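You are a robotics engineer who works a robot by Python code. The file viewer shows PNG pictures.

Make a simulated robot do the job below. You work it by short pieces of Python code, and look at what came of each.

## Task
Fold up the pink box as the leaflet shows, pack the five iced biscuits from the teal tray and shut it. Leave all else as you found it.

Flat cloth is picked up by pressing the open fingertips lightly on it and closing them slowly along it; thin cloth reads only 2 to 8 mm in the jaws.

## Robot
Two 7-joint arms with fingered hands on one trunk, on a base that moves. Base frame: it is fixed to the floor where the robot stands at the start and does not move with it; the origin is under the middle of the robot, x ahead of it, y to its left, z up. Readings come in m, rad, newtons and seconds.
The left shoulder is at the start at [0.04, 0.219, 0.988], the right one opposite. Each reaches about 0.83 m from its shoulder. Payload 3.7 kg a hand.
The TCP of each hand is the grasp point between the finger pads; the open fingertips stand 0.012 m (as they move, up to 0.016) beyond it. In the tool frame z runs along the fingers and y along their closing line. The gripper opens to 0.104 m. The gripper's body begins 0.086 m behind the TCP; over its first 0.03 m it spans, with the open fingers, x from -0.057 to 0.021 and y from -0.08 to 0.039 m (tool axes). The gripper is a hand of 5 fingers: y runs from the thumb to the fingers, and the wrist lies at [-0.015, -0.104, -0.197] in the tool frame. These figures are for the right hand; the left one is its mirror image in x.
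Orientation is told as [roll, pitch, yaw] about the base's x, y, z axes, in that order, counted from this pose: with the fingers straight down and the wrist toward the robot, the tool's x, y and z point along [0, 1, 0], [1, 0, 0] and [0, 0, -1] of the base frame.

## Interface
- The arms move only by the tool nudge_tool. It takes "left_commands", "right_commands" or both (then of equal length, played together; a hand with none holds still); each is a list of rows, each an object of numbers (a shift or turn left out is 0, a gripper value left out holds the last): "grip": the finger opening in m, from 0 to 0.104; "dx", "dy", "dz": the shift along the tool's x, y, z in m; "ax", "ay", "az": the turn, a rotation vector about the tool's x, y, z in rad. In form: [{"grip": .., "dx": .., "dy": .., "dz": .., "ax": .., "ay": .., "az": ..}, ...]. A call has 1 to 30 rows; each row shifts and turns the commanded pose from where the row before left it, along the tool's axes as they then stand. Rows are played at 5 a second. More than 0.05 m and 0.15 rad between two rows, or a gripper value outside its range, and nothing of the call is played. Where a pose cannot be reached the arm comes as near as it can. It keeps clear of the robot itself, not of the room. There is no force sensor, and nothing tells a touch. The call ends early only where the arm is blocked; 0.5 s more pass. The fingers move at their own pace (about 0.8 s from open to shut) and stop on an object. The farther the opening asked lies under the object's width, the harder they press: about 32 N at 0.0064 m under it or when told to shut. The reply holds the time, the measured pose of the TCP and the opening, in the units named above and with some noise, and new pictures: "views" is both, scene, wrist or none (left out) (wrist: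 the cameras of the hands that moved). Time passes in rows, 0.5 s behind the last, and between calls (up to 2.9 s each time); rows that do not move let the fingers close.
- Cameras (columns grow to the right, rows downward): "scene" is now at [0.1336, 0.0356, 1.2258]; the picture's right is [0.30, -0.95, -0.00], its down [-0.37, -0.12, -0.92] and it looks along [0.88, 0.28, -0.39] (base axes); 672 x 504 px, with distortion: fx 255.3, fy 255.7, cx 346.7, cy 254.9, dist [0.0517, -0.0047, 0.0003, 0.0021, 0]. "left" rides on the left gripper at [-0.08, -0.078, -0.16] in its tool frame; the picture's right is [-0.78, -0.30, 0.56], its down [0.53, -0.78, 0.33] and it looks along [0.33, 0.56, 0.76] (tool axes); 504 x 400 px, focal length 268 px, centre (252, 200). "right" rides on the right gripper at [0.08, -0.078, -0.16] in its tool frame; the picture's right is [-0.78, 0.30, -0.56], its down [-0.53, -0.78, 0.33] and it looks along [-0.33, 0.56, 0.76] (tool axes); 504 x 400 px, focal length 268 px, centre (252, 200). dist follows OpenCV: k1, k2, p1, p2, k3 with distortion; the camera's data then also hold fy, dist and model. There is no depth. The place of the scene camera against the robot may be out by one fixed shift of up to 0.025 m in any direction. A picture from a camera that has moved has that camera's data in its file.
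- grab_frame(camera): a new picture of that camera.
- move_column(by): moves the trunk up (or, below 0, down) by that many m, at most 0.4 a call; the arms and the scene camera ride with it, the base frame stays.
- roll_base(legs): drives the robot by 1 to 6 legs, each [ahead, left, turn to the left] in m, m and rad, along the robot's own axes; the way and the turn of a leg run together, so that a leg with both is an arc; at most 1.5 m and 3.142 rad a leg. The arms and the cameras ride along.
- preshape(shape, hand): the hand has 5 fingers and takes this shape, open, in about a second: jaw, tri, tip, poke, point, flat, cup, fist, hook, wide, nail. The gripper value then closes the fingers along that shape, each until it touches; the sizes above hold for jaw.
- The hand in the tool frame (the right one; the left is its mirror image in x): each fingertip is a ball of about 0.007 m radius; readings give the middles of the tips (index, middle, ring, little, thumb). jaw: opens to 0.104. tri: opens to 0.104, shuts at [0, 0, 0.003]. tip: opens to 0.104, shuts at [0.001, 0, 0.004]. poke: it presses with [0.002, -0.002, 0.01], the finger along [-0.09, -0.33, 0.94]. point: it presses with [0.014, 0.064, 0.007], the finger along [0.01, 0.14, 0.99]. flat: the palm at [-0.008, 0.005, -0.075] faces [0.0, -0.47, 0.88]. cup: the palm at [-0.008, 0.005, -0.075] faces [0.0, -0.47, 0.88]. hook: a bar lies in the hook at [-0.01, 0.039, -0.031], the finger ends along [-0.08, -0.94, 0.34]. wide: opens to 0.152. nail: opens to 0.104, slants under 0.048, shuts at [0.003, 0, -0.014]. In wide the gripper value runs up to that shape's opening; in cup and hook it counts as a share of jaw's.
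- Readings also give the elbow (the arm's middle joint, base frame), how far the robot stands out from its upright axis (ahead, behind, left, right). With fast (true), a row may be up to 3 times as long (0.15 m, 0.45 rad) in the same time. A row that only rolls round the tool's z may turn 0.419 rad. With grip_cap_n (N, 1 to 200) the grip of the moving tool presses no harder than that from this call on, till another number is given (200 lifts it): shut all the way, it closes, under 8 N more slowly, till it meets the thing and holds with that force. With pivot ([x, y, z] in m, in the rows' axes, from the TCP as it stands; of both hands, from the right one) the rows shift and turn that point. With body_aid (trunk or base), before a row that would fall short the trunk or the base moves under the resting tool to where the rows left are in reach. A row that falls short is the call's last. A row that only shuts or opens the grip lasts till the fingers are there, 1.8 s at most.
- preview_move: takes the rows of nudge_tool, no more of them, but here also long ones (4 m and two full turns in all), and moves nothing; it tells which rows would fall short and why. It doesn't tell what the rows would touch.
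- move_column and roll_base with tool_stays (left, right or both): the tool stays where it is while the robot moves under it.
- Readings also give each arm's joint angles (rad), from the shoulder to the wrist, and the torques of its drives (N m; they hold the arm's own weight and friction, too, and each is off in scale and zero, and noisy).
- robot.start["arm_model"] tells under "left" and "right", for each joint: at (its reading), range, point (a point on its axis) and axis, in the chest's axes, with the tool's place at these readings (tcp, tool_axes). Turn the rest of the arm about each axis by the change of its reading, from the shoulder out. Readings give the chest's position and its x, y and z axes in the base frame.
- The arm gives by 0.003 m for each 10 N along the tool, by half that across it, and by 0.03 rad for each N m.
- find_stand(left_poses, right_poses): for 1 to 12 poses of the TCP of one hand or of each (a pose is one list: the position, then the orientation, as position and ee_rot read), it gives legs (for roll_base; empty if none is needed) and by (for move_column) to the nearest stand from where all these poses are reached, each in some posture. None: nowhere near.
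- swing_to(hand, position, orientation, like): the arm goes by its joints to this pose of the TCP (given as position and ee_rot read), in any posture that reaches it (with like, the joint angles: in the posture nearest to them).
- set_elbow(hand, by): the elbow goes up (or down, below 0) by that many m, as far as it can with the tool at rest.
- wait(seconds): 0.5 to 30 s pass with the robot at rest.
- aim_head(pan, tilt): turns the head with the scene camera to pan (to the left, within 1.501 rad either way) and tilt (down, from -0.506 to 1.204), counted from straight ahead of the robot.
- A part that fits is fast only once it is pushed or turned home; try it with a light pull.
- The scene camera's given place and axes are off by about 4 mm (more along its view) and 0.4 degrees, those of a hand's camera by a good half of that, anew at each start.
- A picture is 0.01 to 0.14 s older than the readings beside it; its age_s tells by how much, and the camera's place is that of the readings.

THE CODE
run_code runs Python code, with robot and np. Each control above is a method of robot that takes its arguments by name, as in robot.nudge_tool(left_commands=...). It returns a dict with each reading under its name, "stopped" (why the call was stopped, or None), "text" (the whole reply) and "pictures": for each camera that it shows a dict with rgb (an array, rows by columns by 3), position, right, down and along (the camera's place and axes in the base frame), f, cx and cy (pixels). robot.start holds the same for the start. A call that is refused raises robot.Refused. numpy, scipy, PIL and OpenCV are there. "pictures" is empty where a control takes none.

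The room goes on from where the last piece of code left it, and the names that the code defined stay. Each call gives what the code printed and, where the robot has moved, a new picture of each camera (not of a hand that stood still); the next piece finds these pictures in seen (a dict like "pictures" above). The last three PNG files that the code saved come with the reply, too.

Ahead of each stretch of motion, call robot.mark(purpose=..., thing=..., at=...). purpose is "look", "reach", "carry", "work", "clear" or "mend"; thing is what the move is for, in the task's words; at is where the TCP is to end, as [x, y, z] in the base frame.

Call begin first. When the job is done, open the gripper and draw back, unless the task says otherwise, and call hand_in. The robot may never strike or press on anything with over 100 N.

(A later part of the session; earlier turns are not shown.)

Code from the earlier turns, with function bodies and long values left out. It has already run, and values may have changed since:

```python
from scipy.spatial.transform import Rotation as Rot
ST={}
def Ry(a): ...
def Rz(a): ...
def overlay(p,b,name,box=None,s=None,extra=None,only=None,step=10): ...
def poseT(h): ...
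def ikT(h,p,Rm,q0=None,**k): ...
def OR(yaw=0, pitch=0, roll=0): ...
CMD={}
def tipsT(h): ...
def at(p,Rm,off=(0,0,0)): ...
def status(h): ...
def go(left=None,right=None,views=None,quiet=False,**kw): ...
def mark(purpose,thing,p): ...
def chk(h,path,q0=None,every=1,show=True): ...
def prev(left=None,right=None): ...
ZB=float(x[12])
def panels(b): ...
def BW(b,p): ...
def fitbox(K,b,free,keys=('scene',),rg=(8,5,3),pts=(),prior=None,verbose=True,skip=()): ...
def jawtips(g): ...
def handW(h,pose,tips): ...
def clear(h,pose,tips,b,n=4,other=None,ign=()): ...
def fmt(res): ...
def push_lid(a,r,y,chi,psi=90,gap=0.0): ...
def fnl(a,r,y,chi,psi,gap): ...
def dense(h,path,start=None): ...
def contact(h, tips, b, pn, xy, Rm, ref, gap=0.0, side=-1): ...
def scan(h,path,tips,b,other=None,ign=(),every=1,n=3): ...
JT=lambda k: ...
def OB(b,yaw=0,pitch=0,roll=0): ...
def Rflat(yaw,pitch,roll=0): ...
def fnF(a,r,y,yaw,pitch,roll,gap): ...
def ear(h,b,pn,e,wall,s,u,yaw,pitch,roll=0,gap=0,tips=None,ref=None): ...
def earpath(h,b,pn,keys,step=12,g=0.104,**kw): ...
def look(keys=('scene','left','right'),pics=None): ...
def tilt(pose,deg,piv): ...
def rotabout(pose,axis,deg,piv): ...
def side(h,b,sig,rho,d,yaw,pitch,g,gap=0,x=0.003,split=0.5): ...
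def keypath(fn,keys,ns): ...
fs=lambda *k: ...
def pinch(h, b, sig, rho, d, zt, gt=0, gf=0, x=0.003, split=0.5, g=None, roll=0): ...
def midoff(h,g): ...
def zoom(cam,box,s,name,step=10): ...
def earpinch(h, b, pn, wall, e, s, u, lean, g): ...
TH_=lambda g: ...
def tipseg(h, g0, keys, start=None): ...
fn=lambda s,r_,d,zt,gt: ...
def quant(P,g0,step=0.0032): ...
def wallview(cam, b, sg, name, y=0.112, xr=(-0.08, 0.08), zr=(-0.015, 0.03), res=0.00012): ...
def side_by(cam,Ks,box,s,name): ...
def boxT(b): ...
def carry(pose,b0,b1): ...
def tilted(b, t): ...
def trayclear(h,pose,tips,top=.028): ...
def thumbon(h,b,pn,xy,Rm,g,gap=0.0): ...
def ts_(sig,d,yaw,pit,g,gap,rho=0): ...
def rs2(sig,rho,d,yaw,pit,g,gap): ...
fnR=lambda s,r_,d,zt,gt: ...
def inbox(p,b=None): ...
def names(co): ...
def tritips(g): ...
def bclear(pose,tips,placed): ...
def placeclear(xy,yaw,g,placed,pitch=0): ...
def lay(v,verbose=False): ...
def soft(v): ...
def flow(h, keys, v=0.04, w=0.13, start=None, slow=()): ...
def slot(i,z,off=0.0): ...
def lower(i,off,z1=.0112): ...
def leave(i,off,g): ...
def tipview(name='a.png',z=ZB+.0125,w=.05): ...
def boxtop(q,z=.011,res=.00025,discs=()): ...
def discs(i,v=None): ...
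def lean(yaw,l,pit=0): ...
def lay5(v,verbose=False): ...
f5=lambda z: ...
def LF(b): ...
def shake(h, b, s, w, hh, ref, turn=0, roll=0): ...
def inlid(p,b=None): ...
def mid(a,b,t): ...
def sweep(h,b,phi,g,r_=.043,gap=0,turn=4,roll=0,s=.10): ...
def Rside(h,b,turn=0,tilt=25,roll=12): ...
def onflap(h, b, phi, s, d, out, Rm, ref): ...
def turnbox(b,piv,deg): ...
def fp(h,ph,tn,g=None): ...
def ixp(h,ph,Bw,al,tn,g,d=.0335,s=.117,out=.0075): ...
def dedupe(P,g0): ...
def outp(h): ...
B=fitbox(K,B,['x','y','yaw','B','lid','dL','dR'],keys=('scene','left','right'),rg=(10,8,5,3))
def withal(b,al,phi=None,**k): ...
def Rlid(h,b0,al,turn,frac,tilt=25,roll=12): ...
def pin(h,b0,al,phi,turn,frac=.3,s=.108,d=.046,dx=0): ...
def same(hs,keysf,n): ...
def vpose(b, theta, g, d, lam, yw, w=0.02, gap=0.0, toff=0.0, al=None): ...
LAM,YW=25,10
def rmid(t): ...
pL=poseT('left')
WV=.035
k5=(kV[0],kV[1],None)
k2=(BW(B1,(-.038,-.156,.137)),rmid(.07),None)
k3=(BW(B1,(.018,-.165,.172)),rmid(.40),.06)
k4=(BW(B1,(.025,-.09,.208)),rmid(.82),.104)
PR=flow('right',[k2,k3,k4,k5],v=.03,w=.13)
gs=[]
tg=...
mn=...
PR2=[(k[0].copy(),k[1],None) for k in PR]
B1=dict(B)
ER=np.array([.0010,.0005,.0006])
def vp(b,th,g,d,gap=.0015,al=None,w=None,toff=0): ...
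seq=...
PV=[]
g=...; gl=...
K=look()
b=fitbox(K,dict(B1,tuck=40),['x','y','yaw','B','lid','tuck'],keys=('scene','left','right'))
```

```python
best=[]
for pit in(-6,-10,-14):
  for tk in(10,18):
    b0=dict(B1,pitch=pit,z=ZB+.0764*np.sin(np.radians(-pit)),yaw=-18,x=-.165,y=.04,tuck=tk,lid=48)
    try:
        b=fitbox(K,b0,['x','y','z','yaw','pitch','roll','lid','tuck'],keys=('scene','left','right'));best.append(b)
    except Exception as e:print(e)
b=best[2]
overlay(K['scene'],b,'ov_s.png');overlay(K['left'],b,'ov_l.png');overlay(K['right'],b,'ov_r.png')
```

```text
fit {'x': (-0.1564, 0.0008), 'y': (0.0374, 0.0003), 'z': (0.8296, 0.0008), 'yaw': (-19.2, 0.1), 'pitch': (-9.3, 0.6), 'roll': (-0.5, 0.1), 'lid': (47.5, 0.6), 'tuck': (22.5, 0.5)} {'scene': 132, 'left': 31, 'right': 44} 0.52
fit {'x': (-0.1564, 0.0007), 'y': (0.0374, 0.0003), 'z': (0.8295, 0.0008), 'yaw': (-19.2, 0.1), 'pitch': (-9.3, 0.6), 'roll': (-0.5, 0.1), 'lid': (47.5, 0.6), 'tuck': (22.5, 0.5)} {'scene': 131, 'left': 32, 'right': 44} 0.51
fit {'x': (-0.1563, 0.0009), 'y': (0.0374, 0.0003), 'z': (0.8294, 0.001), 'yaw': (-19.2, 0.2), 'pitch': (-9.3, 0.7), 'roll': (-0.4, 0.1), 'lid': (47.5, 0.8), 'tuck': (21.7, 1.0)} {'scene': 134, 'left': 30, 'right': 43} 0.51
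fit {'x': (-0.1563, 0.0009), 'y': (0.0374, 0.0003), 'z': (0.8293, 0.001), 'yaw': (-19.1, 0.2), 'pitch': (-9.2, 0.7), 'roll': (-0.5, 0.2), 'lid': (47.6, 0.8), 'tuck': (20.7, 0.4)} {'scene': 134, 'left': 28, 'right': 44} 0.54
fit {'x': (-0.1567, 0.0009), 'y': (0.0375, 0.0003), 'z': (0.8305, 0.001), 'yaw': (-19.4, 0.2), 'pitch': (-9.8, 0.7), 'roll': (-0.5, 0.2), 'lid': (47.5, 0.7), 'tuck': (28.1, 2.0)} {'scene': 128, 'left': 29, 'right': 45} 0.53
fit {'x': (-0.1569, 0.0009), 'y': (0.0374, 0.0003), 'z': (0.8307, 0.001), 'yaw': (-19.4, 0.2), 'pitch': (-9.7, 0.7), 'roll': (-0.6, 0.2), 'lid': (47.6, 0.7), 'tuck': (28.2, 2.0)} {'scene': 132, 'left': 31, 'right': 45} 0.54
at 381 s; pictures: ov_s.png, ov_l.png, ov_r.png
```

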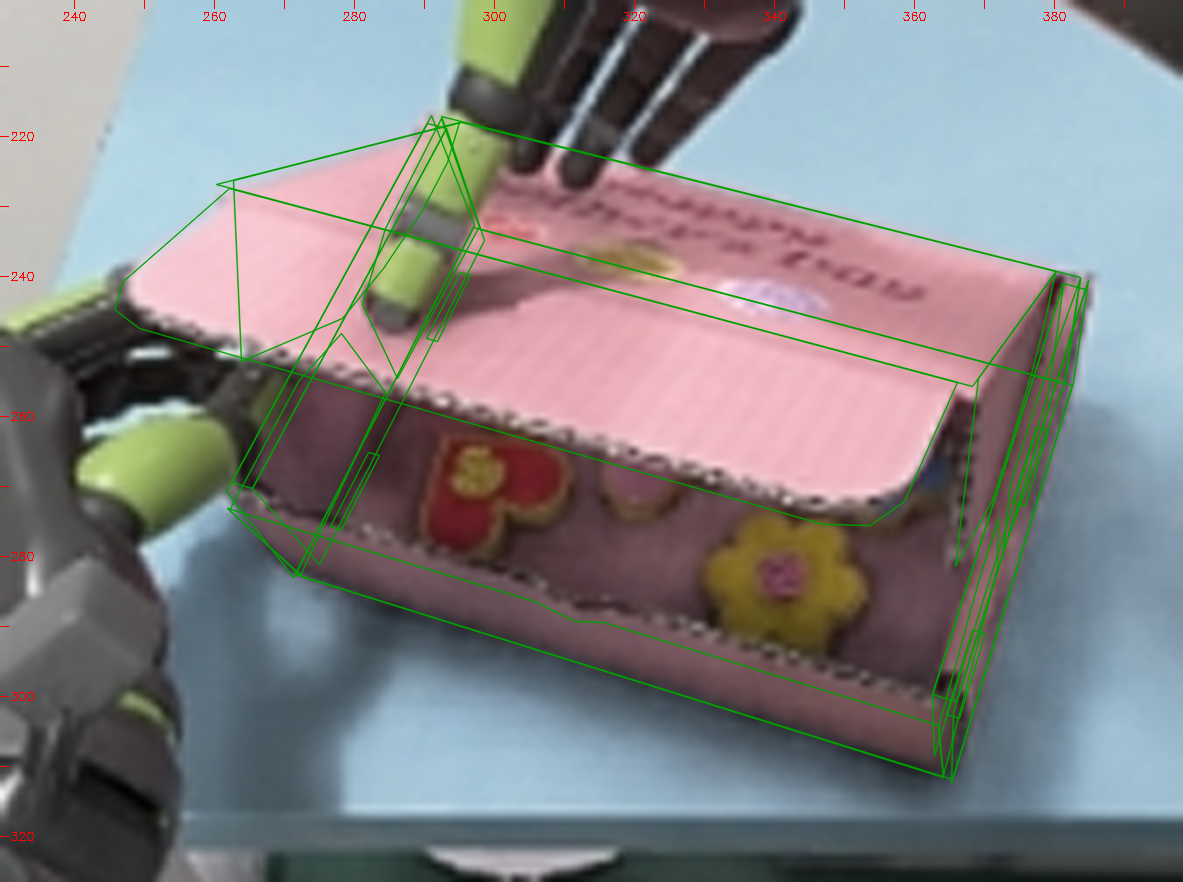

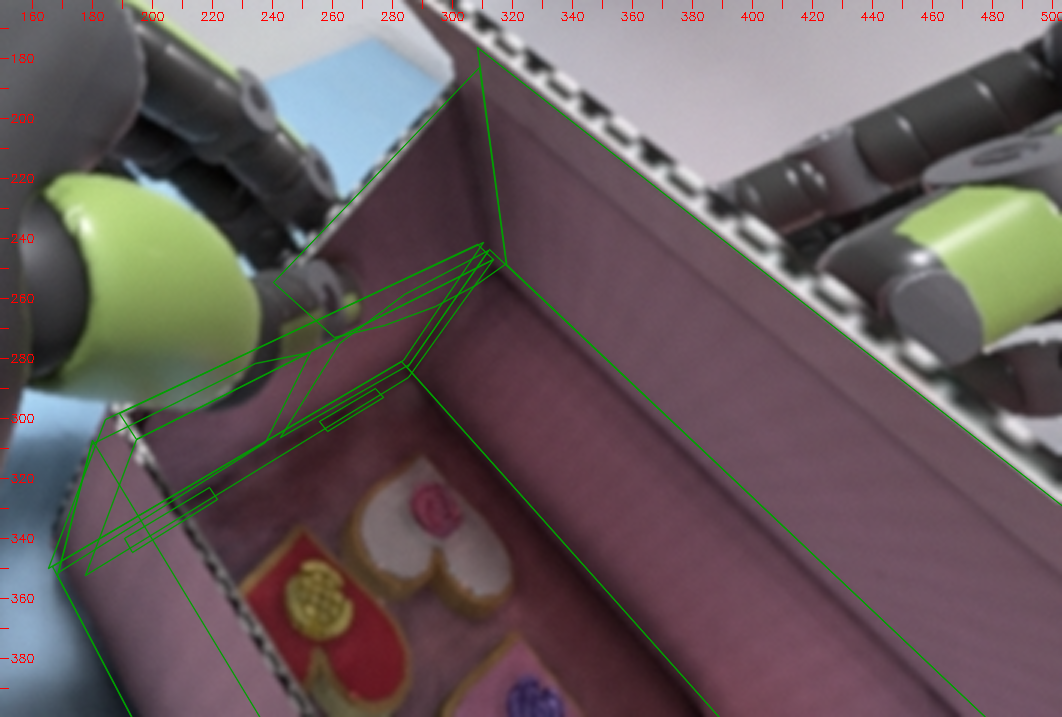

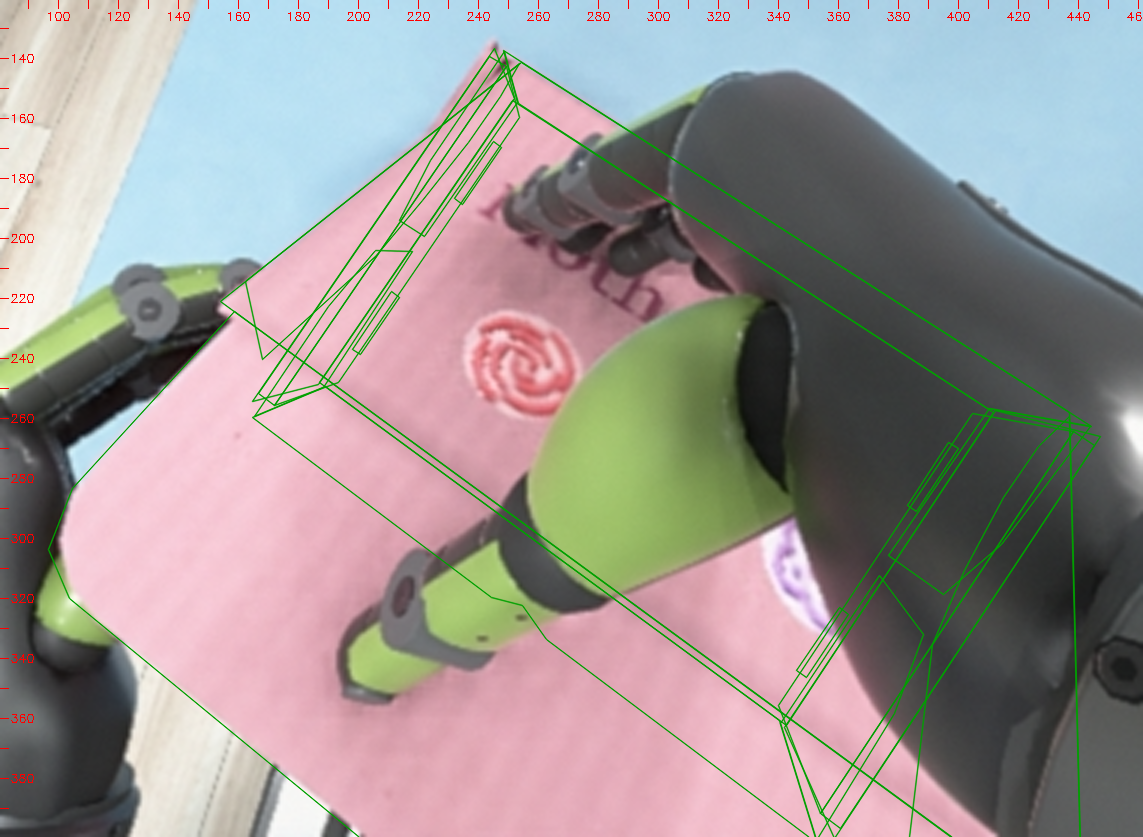

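```python
def fit_tip(K,b0,free,its=3,**kw):
    b=dict(b0)
    for i in range(its):
        b['z']=ZB+.0764*abs(np.sin(np.radians(b['pitch'])))+.12*abs(np.sin(np.radians(b['roll'])))
        b=fitbox(K,b,free,keys=('scene','left','right'),verbose=(i==its-1),**kw)
    return b
bt=fit_tip(K,dict(best[2],roll=0,x=-.16,tuck=18),['x','y','yaw','pitch','B','lid','tuck'],rg=(5,3))
def ontuck(p,b):
    q=inlid(p,b);t=np.radians(b['tuck']);s=q[0]-.1498
    return np.array([s*np.cos(t)+q[2]*np.sin(t),q[1],s*np.sin(t)-q[2]*np.cos(t)])
for bb in(best[2],bt):
    print(inlid(tipsT('right'),bb).round(4));print('thumb d,w,out',ontuck(tipsT('right')[4],bb).round(4));print('left',inlid(tipsT('left'),bb).round(3)[[0,1,4]].tolist())
    print('corner',panels(bb)['base'].round(3).tolist())
overlay(K['scene'],bt,'ov_s.png',only=('lid','tuck','F','dR','sR'));overlay(K['left'],bt,'ov_l.png',only=('lid','tuck','F','dL','B'));overlay(K['right'],bt,'ov_r.png',only=('lid','tuck','dL'))
```

```text
fit {'x': (-0.1584, 0.0004), 'y': (0.0387, 0.0002), 'yaw': (-19.2, 0.2), 'pitch': (-6.6, 0.3), 'B': (89.0, 0.3), 'lid': (49.1, 0.4), 'tuck': (22.4, 0.7)} {'scene': 131, 'left': 33, 'right': 44} 0.5
[[ 0.0813  0.0668 -0.0147]
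 [ 0.0722  0.0531 -0.011 ]
 [ 0.0658  0.0375 -0.0098]
 [ 0.0656  0.0154 -0.0208]
 [ 0.1865  0.0337  0.0059]]
thumb d,w,out [0.0363 0.0337 0.0081]
left [[0.107, 0.118, 0.043], [0.101, 0.12, 0.057], [0.105, 0.108, 0.053]]
corner [[-0.267, -0.051, 0.818], [-0.125, -0.101, 0.843], [-0.046, 0.126, 0.841], [-0.188, 0.175, 0.816]]
[[ 0.081   0.0674 -0.0145]
 [ 0.0719  0.0536 -0.0109]
 [ 0.0656  0.0379 -0.0098]
 [ 0.0655  0.0159 -0.021 ]
 [ 0.1863  0.0346  0.0058]]
thumb d,w,out [0.036  0.0346 0.0086]
left [[0.106, 0.119, 0.043], [0.1, 0.12, 0.058], [0.104, 0.108, 0.054]]
corner [[-0.27, -0.05, 0.824], [-0.126, -0.1, 0.841], [-0.047, 0.127, 0.841], [-0.191, 0.177, 0.824]]
at 381 s; pictures: ov_s.png, ov_l.png, ov_r.png
```

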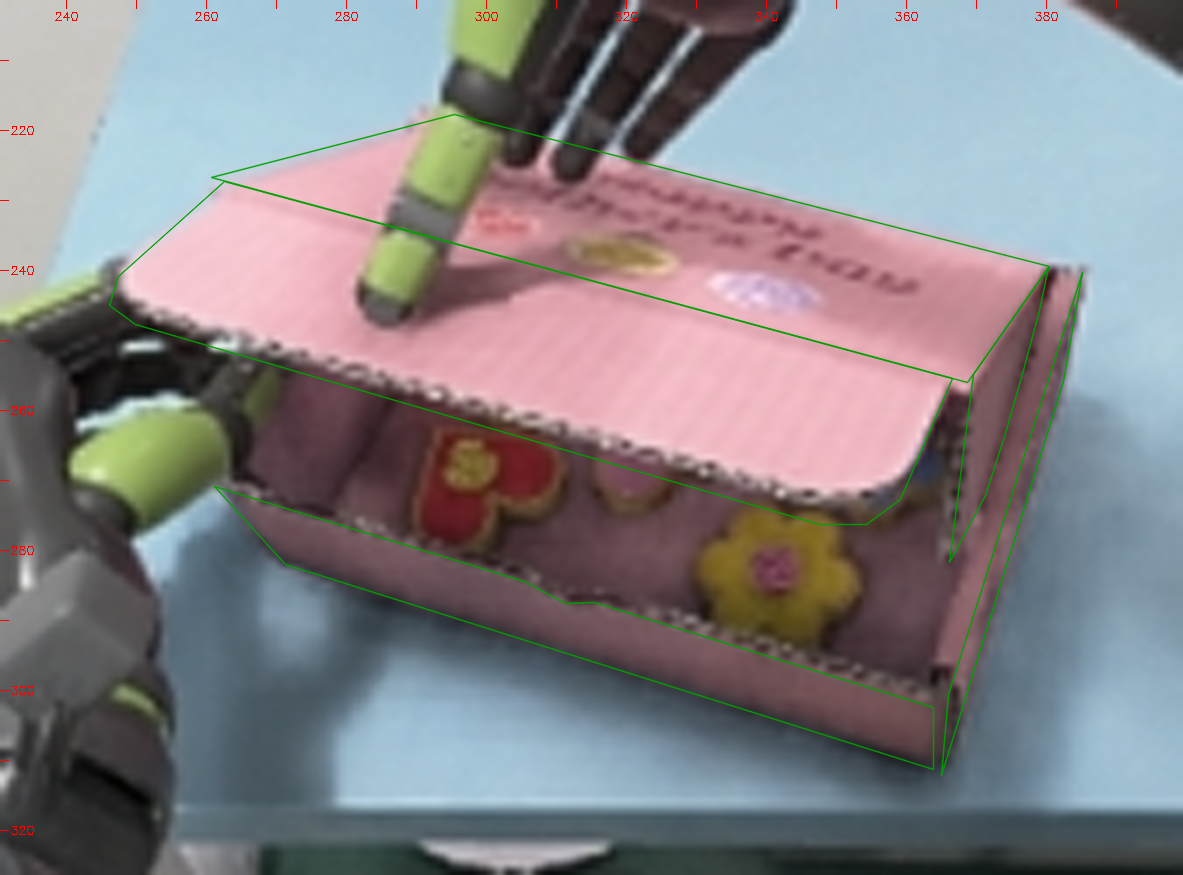

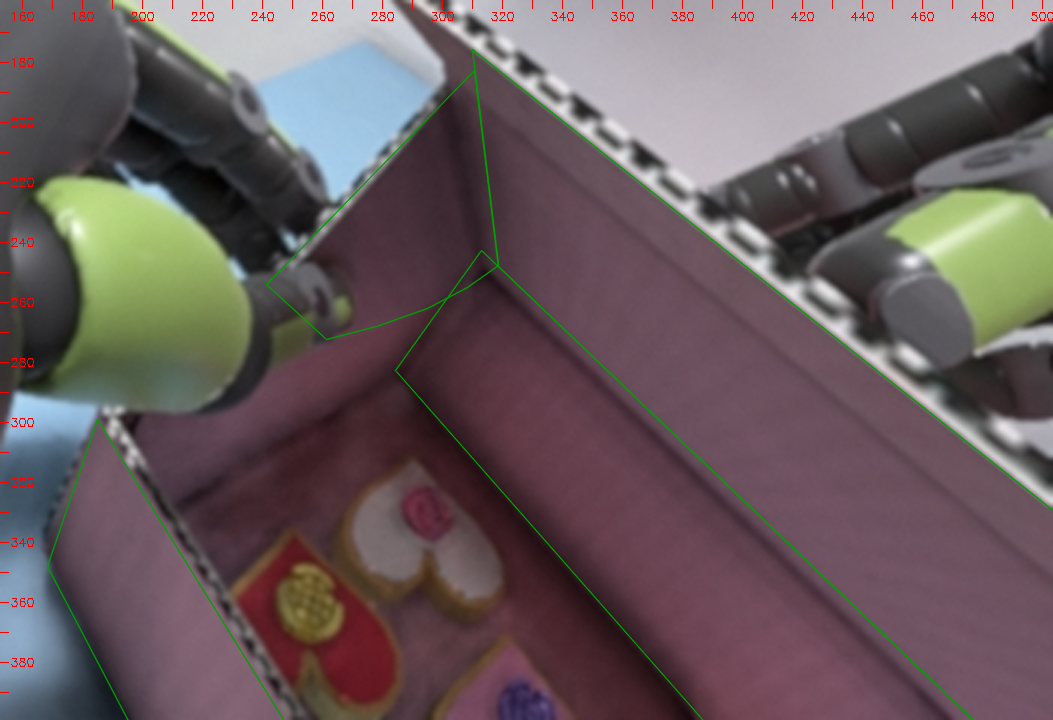

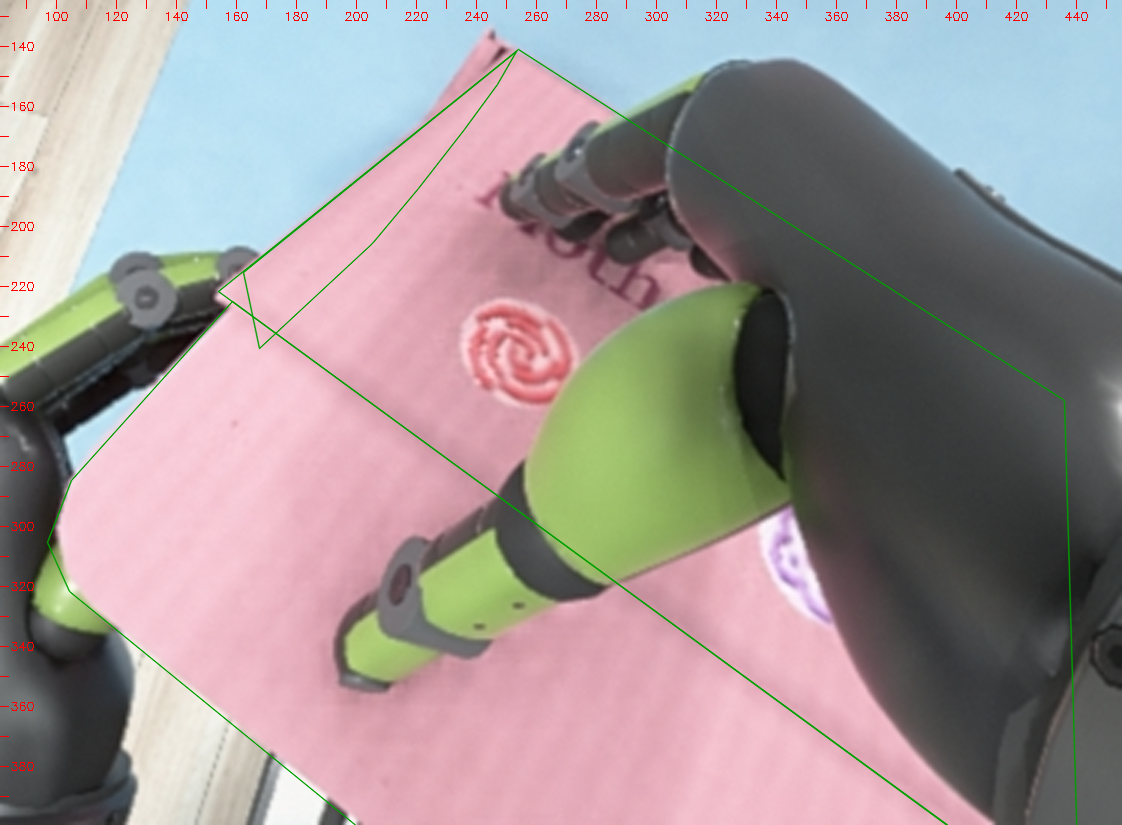

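```python
YW=16;WV=.0346
k0=vpose(bt,22.4,.096,.036,LAM,YW,w=WV,gap=.0013)
print('offset',(CMD['right'][0]-k0[0]).round(4),np.degrees(Rot.from_matrix(CMD['right'][1]@k0[1].T).as_rotvec()).round(1))
dR0=CMD['right'][1]@k0[1].T
thumb=lambda k,g:k[0]+k[1]@jawtips(g)[4]
dth=thumb(CMD['right'],.096)-thumb(k0,.096);print('thumb offset in lid axes',(dth@LF(bt)[1]).round(4))
ring=lambda k,g:k[0]+k[1]@jawtips(g)[2]
print('ring cmd',inlid(ring(CMD['right'],.096),bt).round(4),'thumb cmd',ontuck(thumb(CMD['right'],.096),bt).round(4))
```

```text
offset [ 0.0055 -0.0056 -0.0081] [-2.5 -0.6  0.2]
thumb offset in lid axes [-0.0105 -0.003   0.0034]
ring cmd [ 0.0621  0.0357 -0.0091] thumb cmd [0.0276 0.0316 0.0019]
at 381 s; pictures: none, as the robot has not moved
```

```python
def vrel(b,th1,d1,n,dh=0.0,out=.0086):
    # move the right hand rigidly: thumb to (th1,d1) on an arc, ring tip keeping its height over the lid (+dh along N)
    o,A=LF(b);S,Y,N=A.T;T_=tipsT('right');t0=inlid(T_[4],b);f0=inlid(T_[2],b);q=ontuck(T_[4],b)
    th0=b['tuck']+np.degrees(np.arctan2(out,q[0])-np.arctan2(q[2],q[0]));d0=np.sqrt(q[0]**2+q[2]**2-out**2)
    L=np.hypot(t0[0]-f0[0],t0[2]-f0[2]);a0=np.arcsin((t0[2]-f0[2])/L);P=[]
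    for u in np.linspace(0,1,n+1)[1:]:
        t=np.radians(th0+(th1-th0)*u);d=d0+(d1-d0)*u
        ts,thh=.1498+d*np.cos(t)+out*np.sin(t),d*np.sin(t)-out*np.cos(t)
        a=np.arcsin((thh-f0[2]-dh*u)/L);Q=Rot.from_rotvec(np.cross(S,N)*(a-a0)).as_matrix()
        tw=o+S*ts+Y*t0[1]+N*thh
        P.append((tw+Q@(CMD['right'][0]-T_[4]),Q@CMD['right'][1],None))
    print('from th %.1f d %.4f; fingers end at s %.4f; turn %.1f'%(th0,d0,ts-L*np.cos(a),np.degrees(a-a0)))
    return P
PV=vrel(bt,58,.041,6,dh=.001)
mark('work','tuck flap of the lid',PV[-1][0])
r=go(right=PV)
status('left')
K=look()
b=fit_tip(K,dict(bt,tuck=52,pitch=-5),['x','y','yaw','pitch','B','lid','tuck'])
print(inlid(tipsT('right'),b).round(4));print('thumb d,w,out',ontuck(tipsT('right')[4],b).round(4));print('left',inlid(tipsT('left'),b).round(3)[[0,1,4]].tolist())
overlay(K['scene'],b,'ov_s.png',only=('lid','tuck','F','dR','sR'));overlay(K['left'],b,'ov_l.png',only=('lid','tuck','F','dL','B'));overlay(K['right'],b,'ov_r.png',only=('lid','tuck','dL'))
```

```text
from th 22.4 d 0.0360; fingers end at s 0.0635; turn 11.3
t 383.0 chest z 1.1893
right p [-0.1745  0.0959  0.9752] err [-0.4953  3.4092  2.7825] rot [ 0.3  0.9 -0. ] grip 0.0954 
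  q [1.1, 0.148, -1.117, 1.758, 0.714, -1.548, 1.574] tq [11.88, 0.29, 4.21, 0.6, -0.9, -0.64, -0.76] 
  tips [[0.0054, 0.0545, 0.0039], [-0.0107, 0.0551, 0.0043], [-0.027, 0.0567, 0.0001], [-0.043, 0.0534, -0.0184], [-0.0007, -0.0546, 0.0031]]
left p [-0.1648  0.1621  0.9281] err [-0.6871  0.0232 -2.5752] rot [ 0.  -0.2  0.1] grip 0.0 
  q [-0.159, 0.48, -0.443, 2.176, -0.841, -0.801, 2.325] tq [6.41, 5.24, 4.48, 8.36, -1.83, 0.66, 0.62] 
  tips [[-0.0049, 0.0056, 0.004], [0.0102, 0.0032, 0.0043], [0.0269, 0.0009, -0.001], [0.0435, 0.003, -0.0122], [0.0007, -0.0068, 0.0035]]
fit {'x': (-0.1546, 0.0004), 'y': (0.0348, 0.0003), 'yaw': (-23.2, 0.2), 'pitch': (-11.7, 0.6), 'B': (90.6, 0.3), 'lid': (61.0, 0.6), 'tuck': (9.0, 1.4)} {'scene': 125, 'left': 42, 'right': 34} 0.48
[[ 0.0607  0.0724 -0.0119]
 [ 0.0547  0.0587 -0.006 ]
 [ 0.0475  0.0434 -0.0044]
 [ 0.0444  0.0218 -0.0159]
 [ 0.1612  0.0308 -0.0019]]
thumb d,w,out [0.011  0.0308 0.0037]
left [[0.108, 0.116, 0.034], [0.108, 0.119, 0.05], [0.11, 0.106, 0.043]]
at 383 s; pictures: scene, right, ov_s.png, ov_l.png, ov_r.png
```

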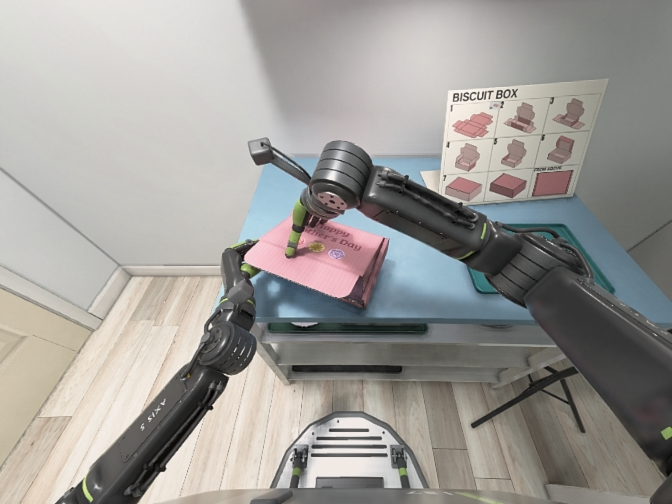

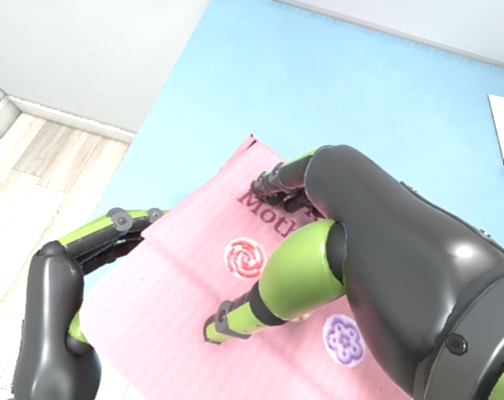

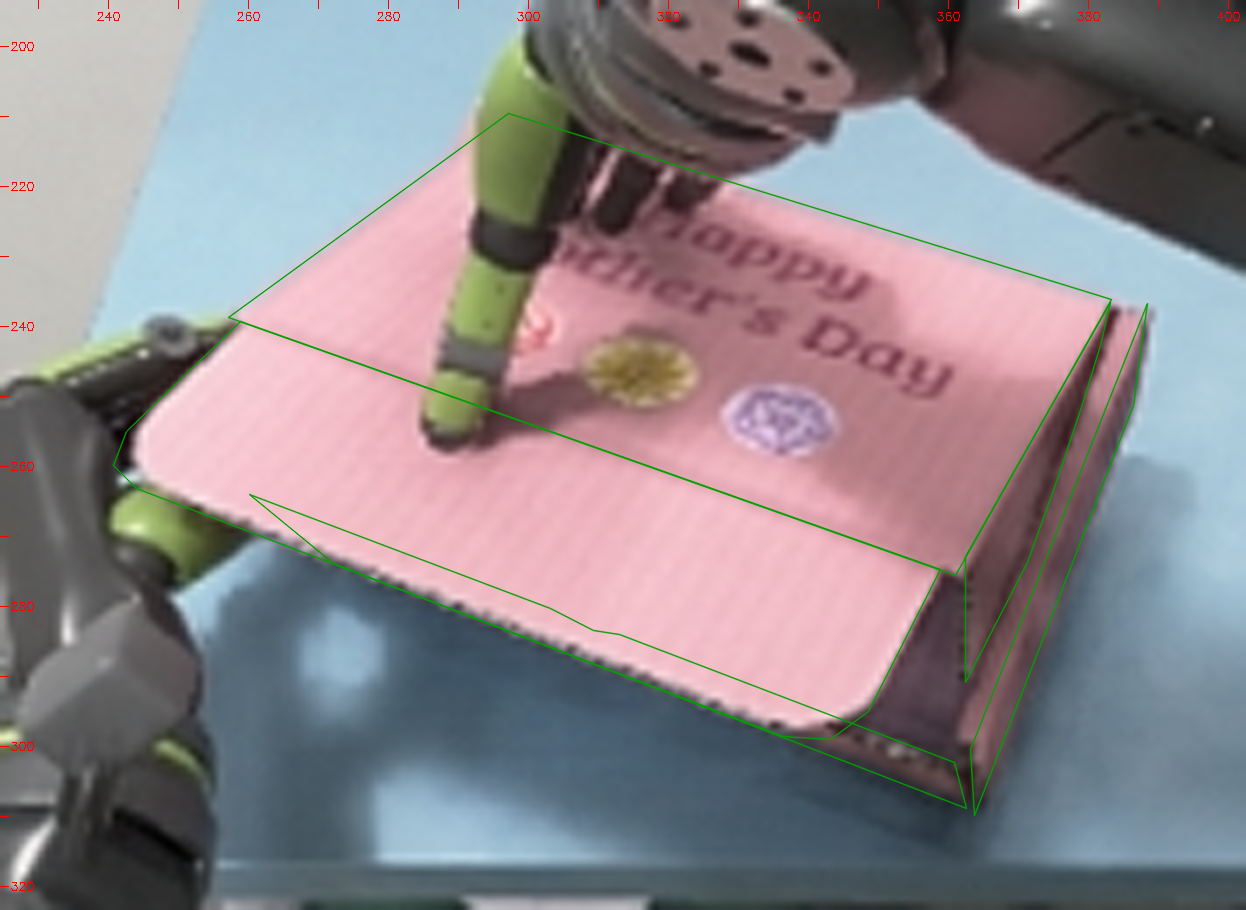

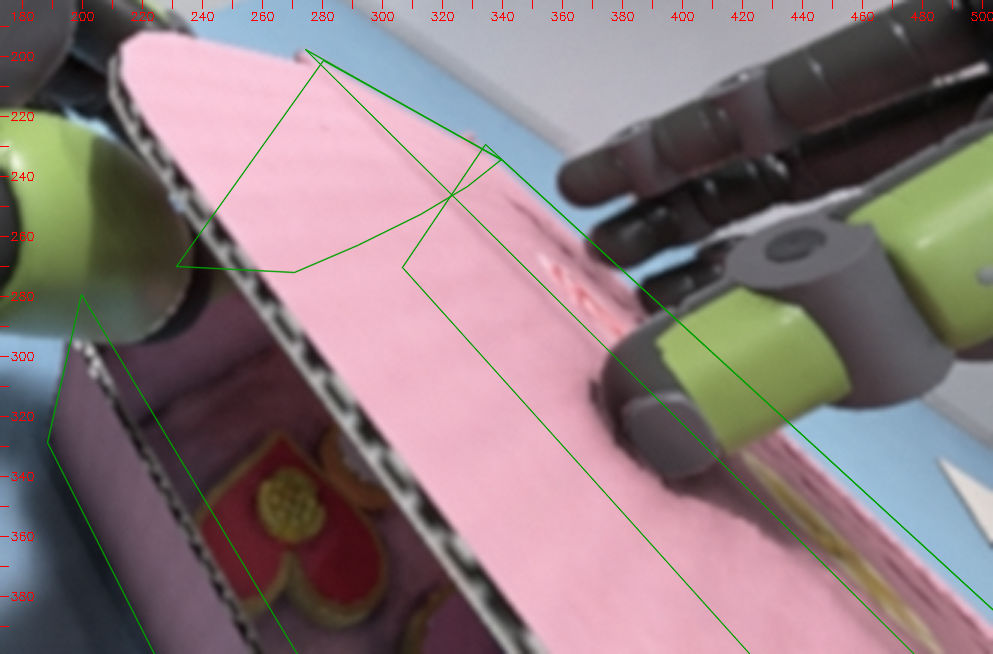

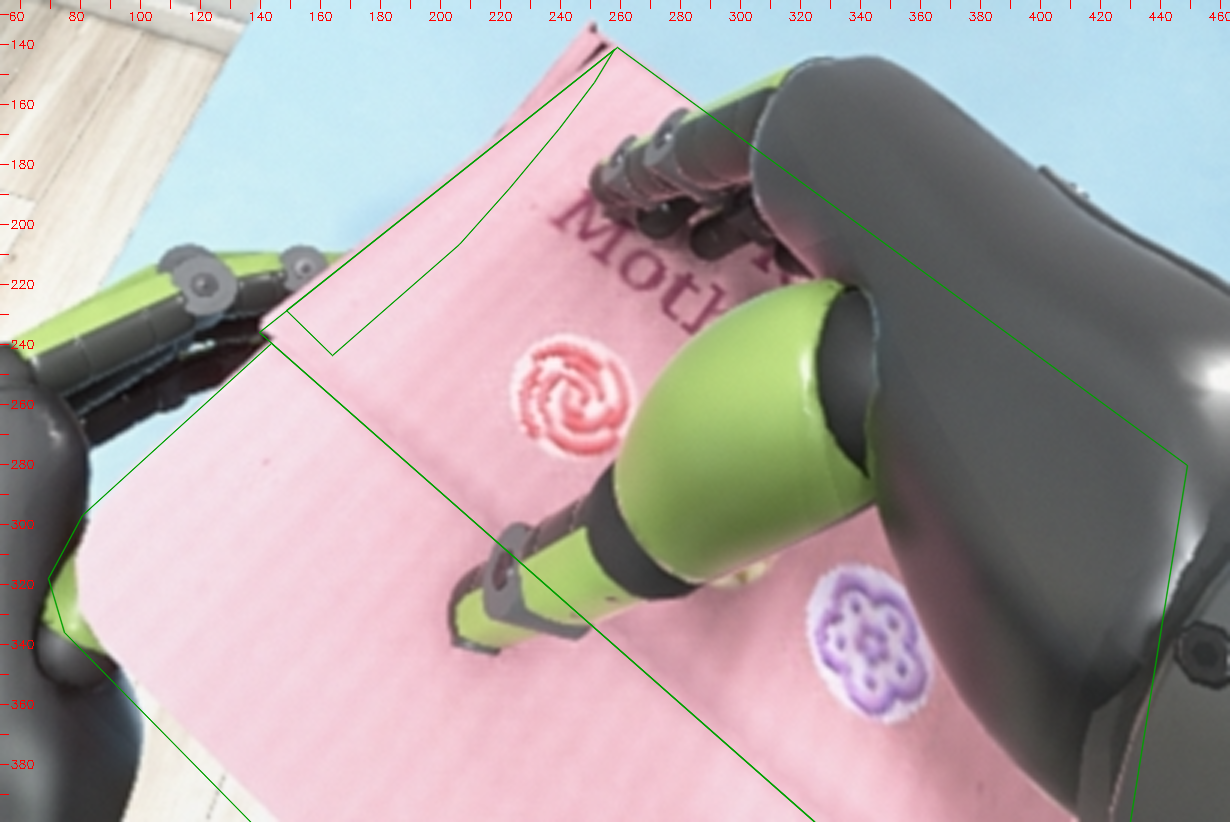

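```python
bt2=dict(b);pL=poseT('left')
pinL=(tipsT('left')[0]+tipsT('left')[4])/2;print('pinch',pinL.round(4),inlid(pinL,bt2).round(4))
def flat_from_pinch(p,yaw,sh=(.109,.112,.040),Bw=88):
    r=np.hypot(sh[0],sh[2]);al=np.degrees(np.arctan2(sh[2],sh[0])+np.arcsin((p[2]-ZB-.0678)/r))
    c=dict(B1,yaw=yaw,B=Bw,lid=180-Bw-al,tuck=2,pitch=0,roll=0,z=ZB,dL=87,dR=87);o,A=LF(c);d=p-(o+A@np.array(sh));c['x']+=d[0];c['y']+=d[1];return c,al
print(flat_from_pinch(pinL,-22))
def anchor(b,s=.010,wi=.08,gap=0.0,lean=12,g=.104):
    # right hand across the hinge: index (left) and thumb (right) on the lid at s
    o,A=LF(b);S,Y,N=A.T;tp=jawtips(g)
    Rm=Rz(b['yaw'])@Ry(-lean)@OR(90,0,0)
    v=Rm@(tp[0]-tp[4]);ax=np.cross(v,Y);Rm=Rot.from_rotvec(ax/np.linalg.norm(ax)*np.arccos(v@Y/np.linalg.norm(v))).as_matrix()@Rm
    return at(o+S*s+Y*wi-N*(.009+gap),Rm,tp[0])
def tpinch(b,th,d=.043,w=.085,lead=15,tilt=20,turn=15,out=0,al=None):
    # left hand at the tuck's left end: thumb outside, fingers inside
    if al is not None:b=withal(b,al)
    o,A=LF(b);S,Y,N=A.T;t=np.radians(th);e=S*np.cos(t)+N*np.sin(t);n=S*np.sin(t)-N*np.cos(t)
    Rm=np.c_[np.cross(-n,-Y),-n,-Y]
    Rm=Rot.from_rotvec(np.cross(-Y,-n)*np.radians(turn)).as_matrix()@Rm
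    Rm=Rot.from_rotvec(np.cross(-Y,e)*np.radians(tilt)).as_matrix()@Rm
    Rm=Rot.from_rotvec(np.cross(S,N)*np.radians(lead)).as_matrix()@Rm
    return at(o+S*.1498+Y*w+e*d+n*(out+.001),Rm,(0,0,.003))
for yawb in(-10,-22):
  bf,al=flat_from_pinch(pinL+([-.012,0,0] if yawb==-10 else [0,0,0]),yawb);print('box',{k:round(bf[k],3) for k in('x','y','yaw')},al)
  ka=anchor(bf);q,ep,er,mg,el=ikT('right',*ka,it=80);print(' anchor',ka[0].round(3),q.round(2),'%.3f mg %.2f'%(ep,mg),fmt(clear('right',ka,jawtips(.104),bf,4)))
  for tilt,turn in((0,15),(20,15),(20,28),(-20,15)):
    q=np.array(ST['left_joint angles'])
    for th,lead in((85,8),(45,20),(0,15)):
        k=tpinch(bf,th,lead=lead,tilt=tilt,turn=turn,al=38);q,ep,er,mg,el=ikT('left',*k,q,it=100);bb=withal(bf,38,tuck=th)
        print('  tilt',tilt,'turn',turn,'th',th,q.round(2),'%.3f %.2f mg %.2f'%(ep,er,mg),el.round(2),fmt(clear('left',k,jawtips(.003),bb,3,other=handW('right',ka,jawtips(.104)),ign=[('.*','tuck')])))
```

```text
pinch [-0.1618  0.1591  0.9287] [0.1093 0.1114 0.039 ]
({'x': np.float64(-0.17513627008670415), 'y': np.float64(0.04367500320849283), 'yaw': -22, 'z': 0.8226166454026508, 'F': 85.0, 'B': 88, 'lid': np.float64(52.59286640175356), 'tuck': 2, 'dL': 87, 'dR': 87, 'eFL': 90, 'eFR': 92, 'eBL': 90, 'eBR': 92, 'sL': 90, 'sR': 90, 'r1L': 90, 'r2L': 90, 'r1R': 90, 'r2R': 90, 'pitch': 0, 'roll': 0}, np.float64(39.40713359824644))
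box {'x': np.float64(-0.163), 'y': np.float64(0.043), 'yaw': -10} 39.40713359824644
 anchor [-0.081  0.05   0.907] [ 1.23  0.22 -1.33  1.28  1.27 -0.94 -0.43] 0.000 mg 0.63 tip4/lid -0  tip0/lid 1  tip4/B 5  tip0/B 6
  tilt 0 turn 15 th 85 [ 0.5   1.29 -0.95  2.07  1.79 -0.29  1.26] 0.000 0.00 mg 0.45 [-0.54  0.5   1.11] f1/dL -4  f0/dL 0  f2/dL 6
  tilt 0 turn 15 th 45 [ 0.76  1.26 -0.93  2.06  1.76 -0.88  1.79] 0.000 0.00 mg 0.45 [-0.51  0.5   1.12] f0/dL 21  f1/dL 25  f0/lid 26
  tilt 0 turn 15 th 0 [ 1.39  0.93 -1.42  1.55  2.22 -1.6   2.16] 0.000 0.00 mg 0.41 [-0.4   0.45  1.16] f0/lid 27  tip0/lid 28  f0/dL 34
  tilt 20 turn 15 th 85 [ 0.55  1.2  -0.78  2.05  1.56 -0.7   1.28] 0.000 0.00 mg 0.46 [-0.52  0.49  1.09] f0/dL -4  f1/dL -3  f2/dL 6
  tilt 20 turn 15 th 45 [ 0.88  1.09 -0.88  1.91  1.76 -1.25  1.55] 0.000 0.00 mg 0.61 [-0.47  0.48  1.1 ] f0/dL 12  f0/lid 15  f1/dL 17
  tilt 20 turn 15 th 0 [ 1.46  0.76 -1.57  1.27  2.33 -1.79  1.75] 0.000 0.00 mg 0.21 [-0.36  0.41  1.16] f0/lid 16  f0/dL 21  tip0/lid 28
  tilt 20 turn 28 th 85 [ 0.34  1.16 -0.57  2.24  1.02 -0.78  1.72] 0.000 0.00 mg 0.28 [-0.54  0.49  1.07] f1/dL 3  f0/dL 4  f2/dL 13
  tilt 20 turn 28 th 45 [ 0.88  1.09 -0.85  2.08  1.49 -1.3   1.8 ] 0.000 0.00 mg 0.43 [-0.47  0.48  1.1 ] f0/lid 15  f0/dL 19  f1/dL 25
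  tilt 20 turn 28 th 0 [ 1.62  0.72 -1.72  1.34  2.25 -1.76  1.78] 0.000 0.00 mg 0.25 [-0.35  0.4   1.2 ] f0/lid 15  f0/dL 22  tip0/lid 27
  tilt -20 turn 15 th 85 [ 0.53  1.31 -1.19  2.09  1.21  0.12  2.02] 0.000 0.00 mg 0.43 [-0.54  0.5   1.11] f1/dL -2  f3/F 2  f0/dL 2
  tilt -20 turn 15 th 45 [ 0.67  1.38 -1.    2.22  1.53 -0.51  2.23] 0.000 0.00 mg 0.29 [-0.54  0.51  1.14] tip0/lid 28  f0/dL 29  f0/lid 32
  tilt -20 turn 15 th 0 [ 1.46  1.07 -1.47  1.8   2.12 -1.37  2.55] 0.000 0.00 mg 0.45 [-0.43  0.47  1.17] tip0/lid 29  f0/lid 32  tip4/lid 37
box {'x': np.float64(-0.175), 'y': np.float64(0.044), 'yaw': -22} 39.40713359824644
 anchor [-0.094  0.033  0.907] [ 1.22  0.29 -1.36  1.46  1.04 -0.97 -0.04] 0.000 mg 0.70 tip4/lid -0  tip0/lid 0  tip4/B 5  tip0/B 6
  tilt 0 turn 15 th 85 [ 0.35  1.11 -0.6   1.86  2.01 -0.73  0.9 ] 0.000 0.00 mg 0.66 [-0.53  0.48  1.05] f1/dL -4  f0/dL 0  f2/dL 6
  tilt 0 turn 15 th 45 [ 0.68  1.1  -0.72  1.85  1.85 -1.18  1.5 ] 0.000 0.00 mg 0.66 [-0.49  0.48  1.08] f0/dL 21  f1/dL 25  f0/lid 26
  tilt 0 turn 15 th 0 [ 1.51  0.81 -1.59  1.35  2.27 -1.73  1.9 ] 0.000 0.00 mg 0.27 [-0.37  0.42  1.18] f0/lid 27  tip0/lid 28  f0/dL 34
  tilt 20 turn 15 th 85 [ 0.65  1.11 -0.79  1.85  1.83 -0.91  0.88] 0.000 0.00 mg 0.67 [-0.5   0.48  1.08] f0/dL -4  f1/dL -3  f2/dL 6
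  tilt 20 turn 15 th 45 [ 1.03  1.02 -1.01  1.71  1.88 -1.37  1.26] 0.000 0.00 mg 0.63 [-0.44  0.46  1.1 ] f0/dL 12  f0/lid 15  f1/dL 17
  tilt 20 turn 15 th 0 [ 1.56  0.61 -1.76  1.05  2.37 -1.93  1.48] 0.000 0.00 mg 0.08 [-0.33  0.37  1.18] f0/lid 16  f0/dL 21  tip0/lid 28
  tilt 20 turn 28 th 85 [ 0.6   1.22 -0.82  2.06  1.47 -0.7   1.24] 0.000 0.00 mg 0.46 [-0.52  0.5   1.1 ] f1/dL 3  f0/dL 4  f2/dL 13
  tilt 20 turn 28 th 45 [ 1.04  1.08 -1.01  1.91  1.65 -1.3   1.47] 0.000 0.00 mg 0.60 [-0.45  0.47  1.12] f0/lid 15  f0/dL 19  f1/dL 25
  tilt 20 turn 28 th 0 [ 1.68  0.59 -1.85  1.18  2.26 -1.85  1.51] 0.000 0.00 mg 0.15 [-0.33  0.36  1.21] f0/lid 15  f0/dL 22  tip0/lid 27
  tilt -20 turn 15 th 85 [ 1.45  1.23 -2.18  1.89  0.64  0.44  2.71] 0.000 0.00 mg 0.29 [-0.48  0.5   1.16] f1/dL -2  f3/F 2  f0/dL 2
  tilt -20 turn 15 th 45 [ 2.97  1.44 -2.57  2.51 -0.06  0.01  3.  ] 0.349 1.71 mg 0.00 [-0.57  0.52  1.24] tip0/lid 28  f0/dL 29  f0/lid 32
  tilt -20 turn 15 th 0 [ 2.61  0.38 -2.57  2.01  0.41  1.1   3.  ] 0.298 2.02 mg 0.00 [-0.43  0.31  1.44] tip0/lid 29  f0/lid 32  tip4/lid 37
at 383 s; pictures: none, as the robot has not moved
```

```python
dyaw=12;shift=np.array([.008,0,0])
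bf,al=flat_from_pinch(pinL+shift,-10);print({k:round(float(bf[k]),3) for k in('x','y','yaw')},al)
kh=anchor(bf,gap=.022,s=.004)
p0,Rr=CMD['right'];rm=lambda t:mid((p0,Rr),kh,t)[1]
PR=flow('right',[(p0+[.018,-.003,.028],rm(.04),None),(p0+[.062,-.02,.018],rm(.45),None),(kh[0],kh[1],None)],v=.018,w=.13)
PR[4]=(PR[4][0],PR[4][1],.104)
n=len(PR);print(n)
pl0,Rl0=CMD['left'];PL=[];bs=[]
for i in range(n):
    u=np.clip((i-1)/7,0,1);u=u*u*(3-2*u);Q=Rz(dyaw*u)
    PL.append((pinL+shift*u+Q@(pl0-pinL),Q@Rl0,None));bs.append(flat_from_pinch(pinL+shift*u,-22+dyaw*u)[0])
for i in range(n):print(i,PR[i][0].round(3),fmt(clear('right',PR[i],jawtips(.1),bs[i],3,other=handW('left',PL[i],jawtips(0)))))
chk('left',PL,every=4);chk('right',PR,every=4)
prev(PL,PR)
```

```text
{'x': -0.143, 'y': 0.043, 'yaw': -10.0} 39.40713359824644
14
0 [-0.164  0.091  0.992] tip4/tuck -3  thumb/tuck -3  tip4/lid 21
1 [-0.155  0.089  1.   ] tip4/tuck -1  thumb/tuck 9  tip4/lid 18
2 [-0.147  0.087  1.   ] tip4/tuck 2  tip4/lid 11  thumb/tuck 12
3 [-0.138  0.084  0.998] tip4/tuck 4  tip4/lid 6  thumb/tuck 14
4 [-0.13   0.08   0.996] tip4/lid 5  tip4/tuck 5  thumb/tuck 15
5 [-0.122  0.076  0.994] tip4/lid 6  tip4/tuck 9  thumb/lid 15
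6 [-0.113  0.073  0.991] tip4/lid 8  tip4/tuck 16  thumb/lid 17
7 [-0.103  0.069  0.986] tip4/lid 10  thumb/lid 19  tip4/tuck 26
8 [-0.094  0.066  0.98 ] tip4/lid 13  thumb/lid 21  thumb/tuck 38
9 [-0.084  0.062  0.971] tip4/lid 16  thumb/lid 24  thumb/tuck 52
10 [-0.074  0.058  0.96 ] tip4/lid 18  thumb/lid 26  tip0/lid 47
11 [-0.064  0.055  0.948] tip4/lid 20  thumb/lid 27  tip0/lid 40
12 [-0.054  0.051  0.934] tip4/lid 21  thumb/lid 28  tip4/B 32
13 [-0.043  0.047  0.92 ] tip4/lid 22  tip0/lid 22  tip4/B 23
0 [-0.164  0.162  0.931] [-0.18  0.41 -0.38  2.17 -0.8  -0.74  2.24] err 0.000 0.00 mg 0.34 [-0.63  0.32  0.9 ]
4 [-0.161  0.162  0.931] [-0.23  0.16 -0.27  2.16 -0.83 -0.66  2.04] err 0.000 0.00 mg 0.35 [-0.65  0.25  0.88]
8 [-0.157  0.162  0.931] [-0.22  0.04 -0.29  2.12 -1.02 -0.73  2.09] err 0.000 0.00 mg 0.39 [-0.65  0.21  0.88]
12 [-0.157  0.162  0.931] [-0.21  0.06 -0.3   2.12 -1.02 -0.75  2.11] err 0.000 0.00 mg 0.39 [-0.65  0.22  0.88]
13 [-0.157  0.162  0.931] [-0.21  0.06 -0.3   2.12 -1.02 -0.75  2.11] err 0.000 0.00 mg 0.39 [-0.65  0.22  0.88]
0 [-0.164  0.091  0.992] [ 1.18  0.17 -1.16  1.73  0.78 -1.5   1.55] err 0.000 0.00 mg 0.51 [-0.31 -0.27  1.08]
4 [-0.13   0.08   0.996] [ 1.34  0.24 -1.29  1.6   0.96 -1.23  1.11] err 0.000 0.00 mg 0.64 [-0.29 -0.29  1.12]
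8 [-0.094  0.066  0.98 ] [ 1.37  0.25 -1.35  1.43  1.15 -1.03  0.44] err 0.000 0.00 mg 0.65 [-0.29 -0.29  1.13]
12 [-0.054  0.051  0.934] [ 1.32  0.18 -1.35  1.16  1.36 -0.93 -0.37] err 0.000 0.00 mg 0.59 [-0.29 -0.27  1.12]
13 [-0.043  0.047  0.92 ] [ 1.3   0.16 -1.34  1.07  1.41 -0.93 -0.59] err 0.000 0.00 mg 0.56 [-0.29 -0.27  1.11]
every row is in reach
left fingertips at the last pose, as now bent (base frame): [[0.584, 0.247, 0.935], [0.58, 0.248, 0.92], [0.57, 0.251, 0.906], [0.555, 0.258, 0.895], [0.581, 0.236, 0.927]]
right fingertips at the last pose, as now bent (base frame): [[0.711, 0.214, 0.915], [0.728, 0.214, 0.918], [0.743, 0.215, 0.926], [0.755, 0.213, 0.947], [0.72, 0.105, 0.916]]
at 383 s; pictures: scene
```

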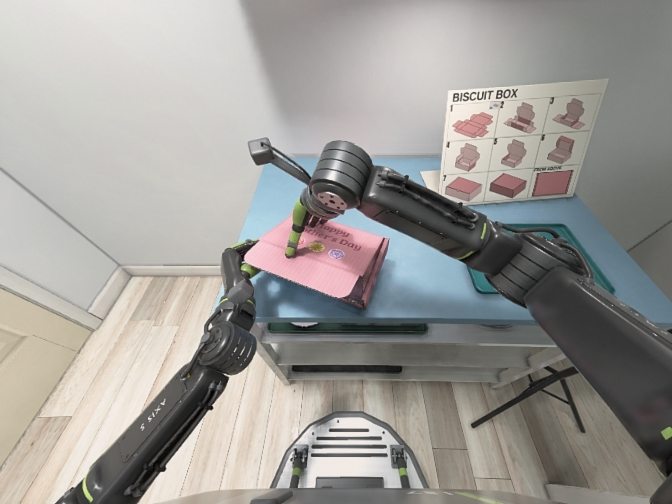

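```python
shift=np.array([.002,0,0]);bf,al=flat_from_pinch(pinL+shift,-10)
kh=anchor(bf,gap=.024,s=.004)
PR=flow('right',[(p0+[.016,-.003,.036],rm(.04),None),(p0+[.062,-.02,.025],rm(.45),None),(kh[0],kh[1],None)],v=.02,w=.13)
PR[4]=(PR[4][0],PR[4][1],.104);n=len(PR);PL=[]
for i in range(n):
    u=np.clip((i-1)/7,0,1);u=u*u*(3-2*u);Q=Rz(dyaw*u);PL.append((pinL+shift*u+Q@(pl0-pinL),Q@Rl0,None))
mark('mend','pink box, tipped and turned at the tuck flap',PR[-1][0])
r=go(left=PL,right=PR)
K=look()
b=fit_tip(K,dict(bf,pitch=-1,tuck=4),['x','y','yaw','pitch','B','lid','tuck'],rg=(10,6,3))
print('left',inlid(tipsT('left'),b).round(3)[[0,1,4]].tolist())
overlay(K['scene'],b,'ov_s.png');overlay(K['left'],b,'ov_l.png');overlay(K['right'],b,'ov_r.png',only=('lid','tuck','dL','dR','B','F','sR'))
```

```text
t 386.3 chest z 1.1882
left p [-0.1649  0.1616  0.9301] err [-2.1364  0.0701 -0.5752] rot [-0.1 -0.3  0.2] grip 0.0 
  q [-0.148, 0.278, -0.475, 2.15, -1.037, -0.972, 2.29] tq [3.09, 2.7, 1.19, 4.61, -0.9, 0.45, 0.32] 
  tips [[-0.0049, 0.0077, 0.0036], [0.0114, 0.0042, 0.0038], [0.0269, 0.0009, -0.001], [0.0435, 0.003, -0.0122], [-0.0009, -0.0054, 0.0029]]
right p [-0.047   0.0473  0.9213] err [ 0.652   0.6283 -0.1891] rot [-0.3  0.3  0.1] grip 0.0987 
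  q [1.234, 0.148, -1.203, 1.117, 1.285, -1.021, -0.576] tq [18.66, -0.45, 7.81, 3.17, 0.11, 0.79, -0.3] 
  tips [[0.0061, 0.0583, 0.0031], [-0.0106, 0.0595, 0.0047], [-0.0273, 0.0596, -0.0009], [-0.0425, 0.0565, -0.0191], [-0.0002, -0.0601, 0.0007]]
fit {'x': (-0.1571, 0.0003), 'y': (0.0421, 0.0003), 'yaw': (-16.0, 0.1), 'pitch': (-2.6, 0.4), 'B': (89.2, 0.2), 'lid': (49.6, 0.5), 'tuck': (8.8, 0.6)} {'scene': 164, 'left': 24, 'right': 53} 0.4
left [[0.11, 0.119, 0.037], [0.104, 0.12, 0.052], [0.109, 0.107, 0.044]]
at 386 s; pictures: scene, right, left, ov_s.png, ov_l.png, ov_r.png
```

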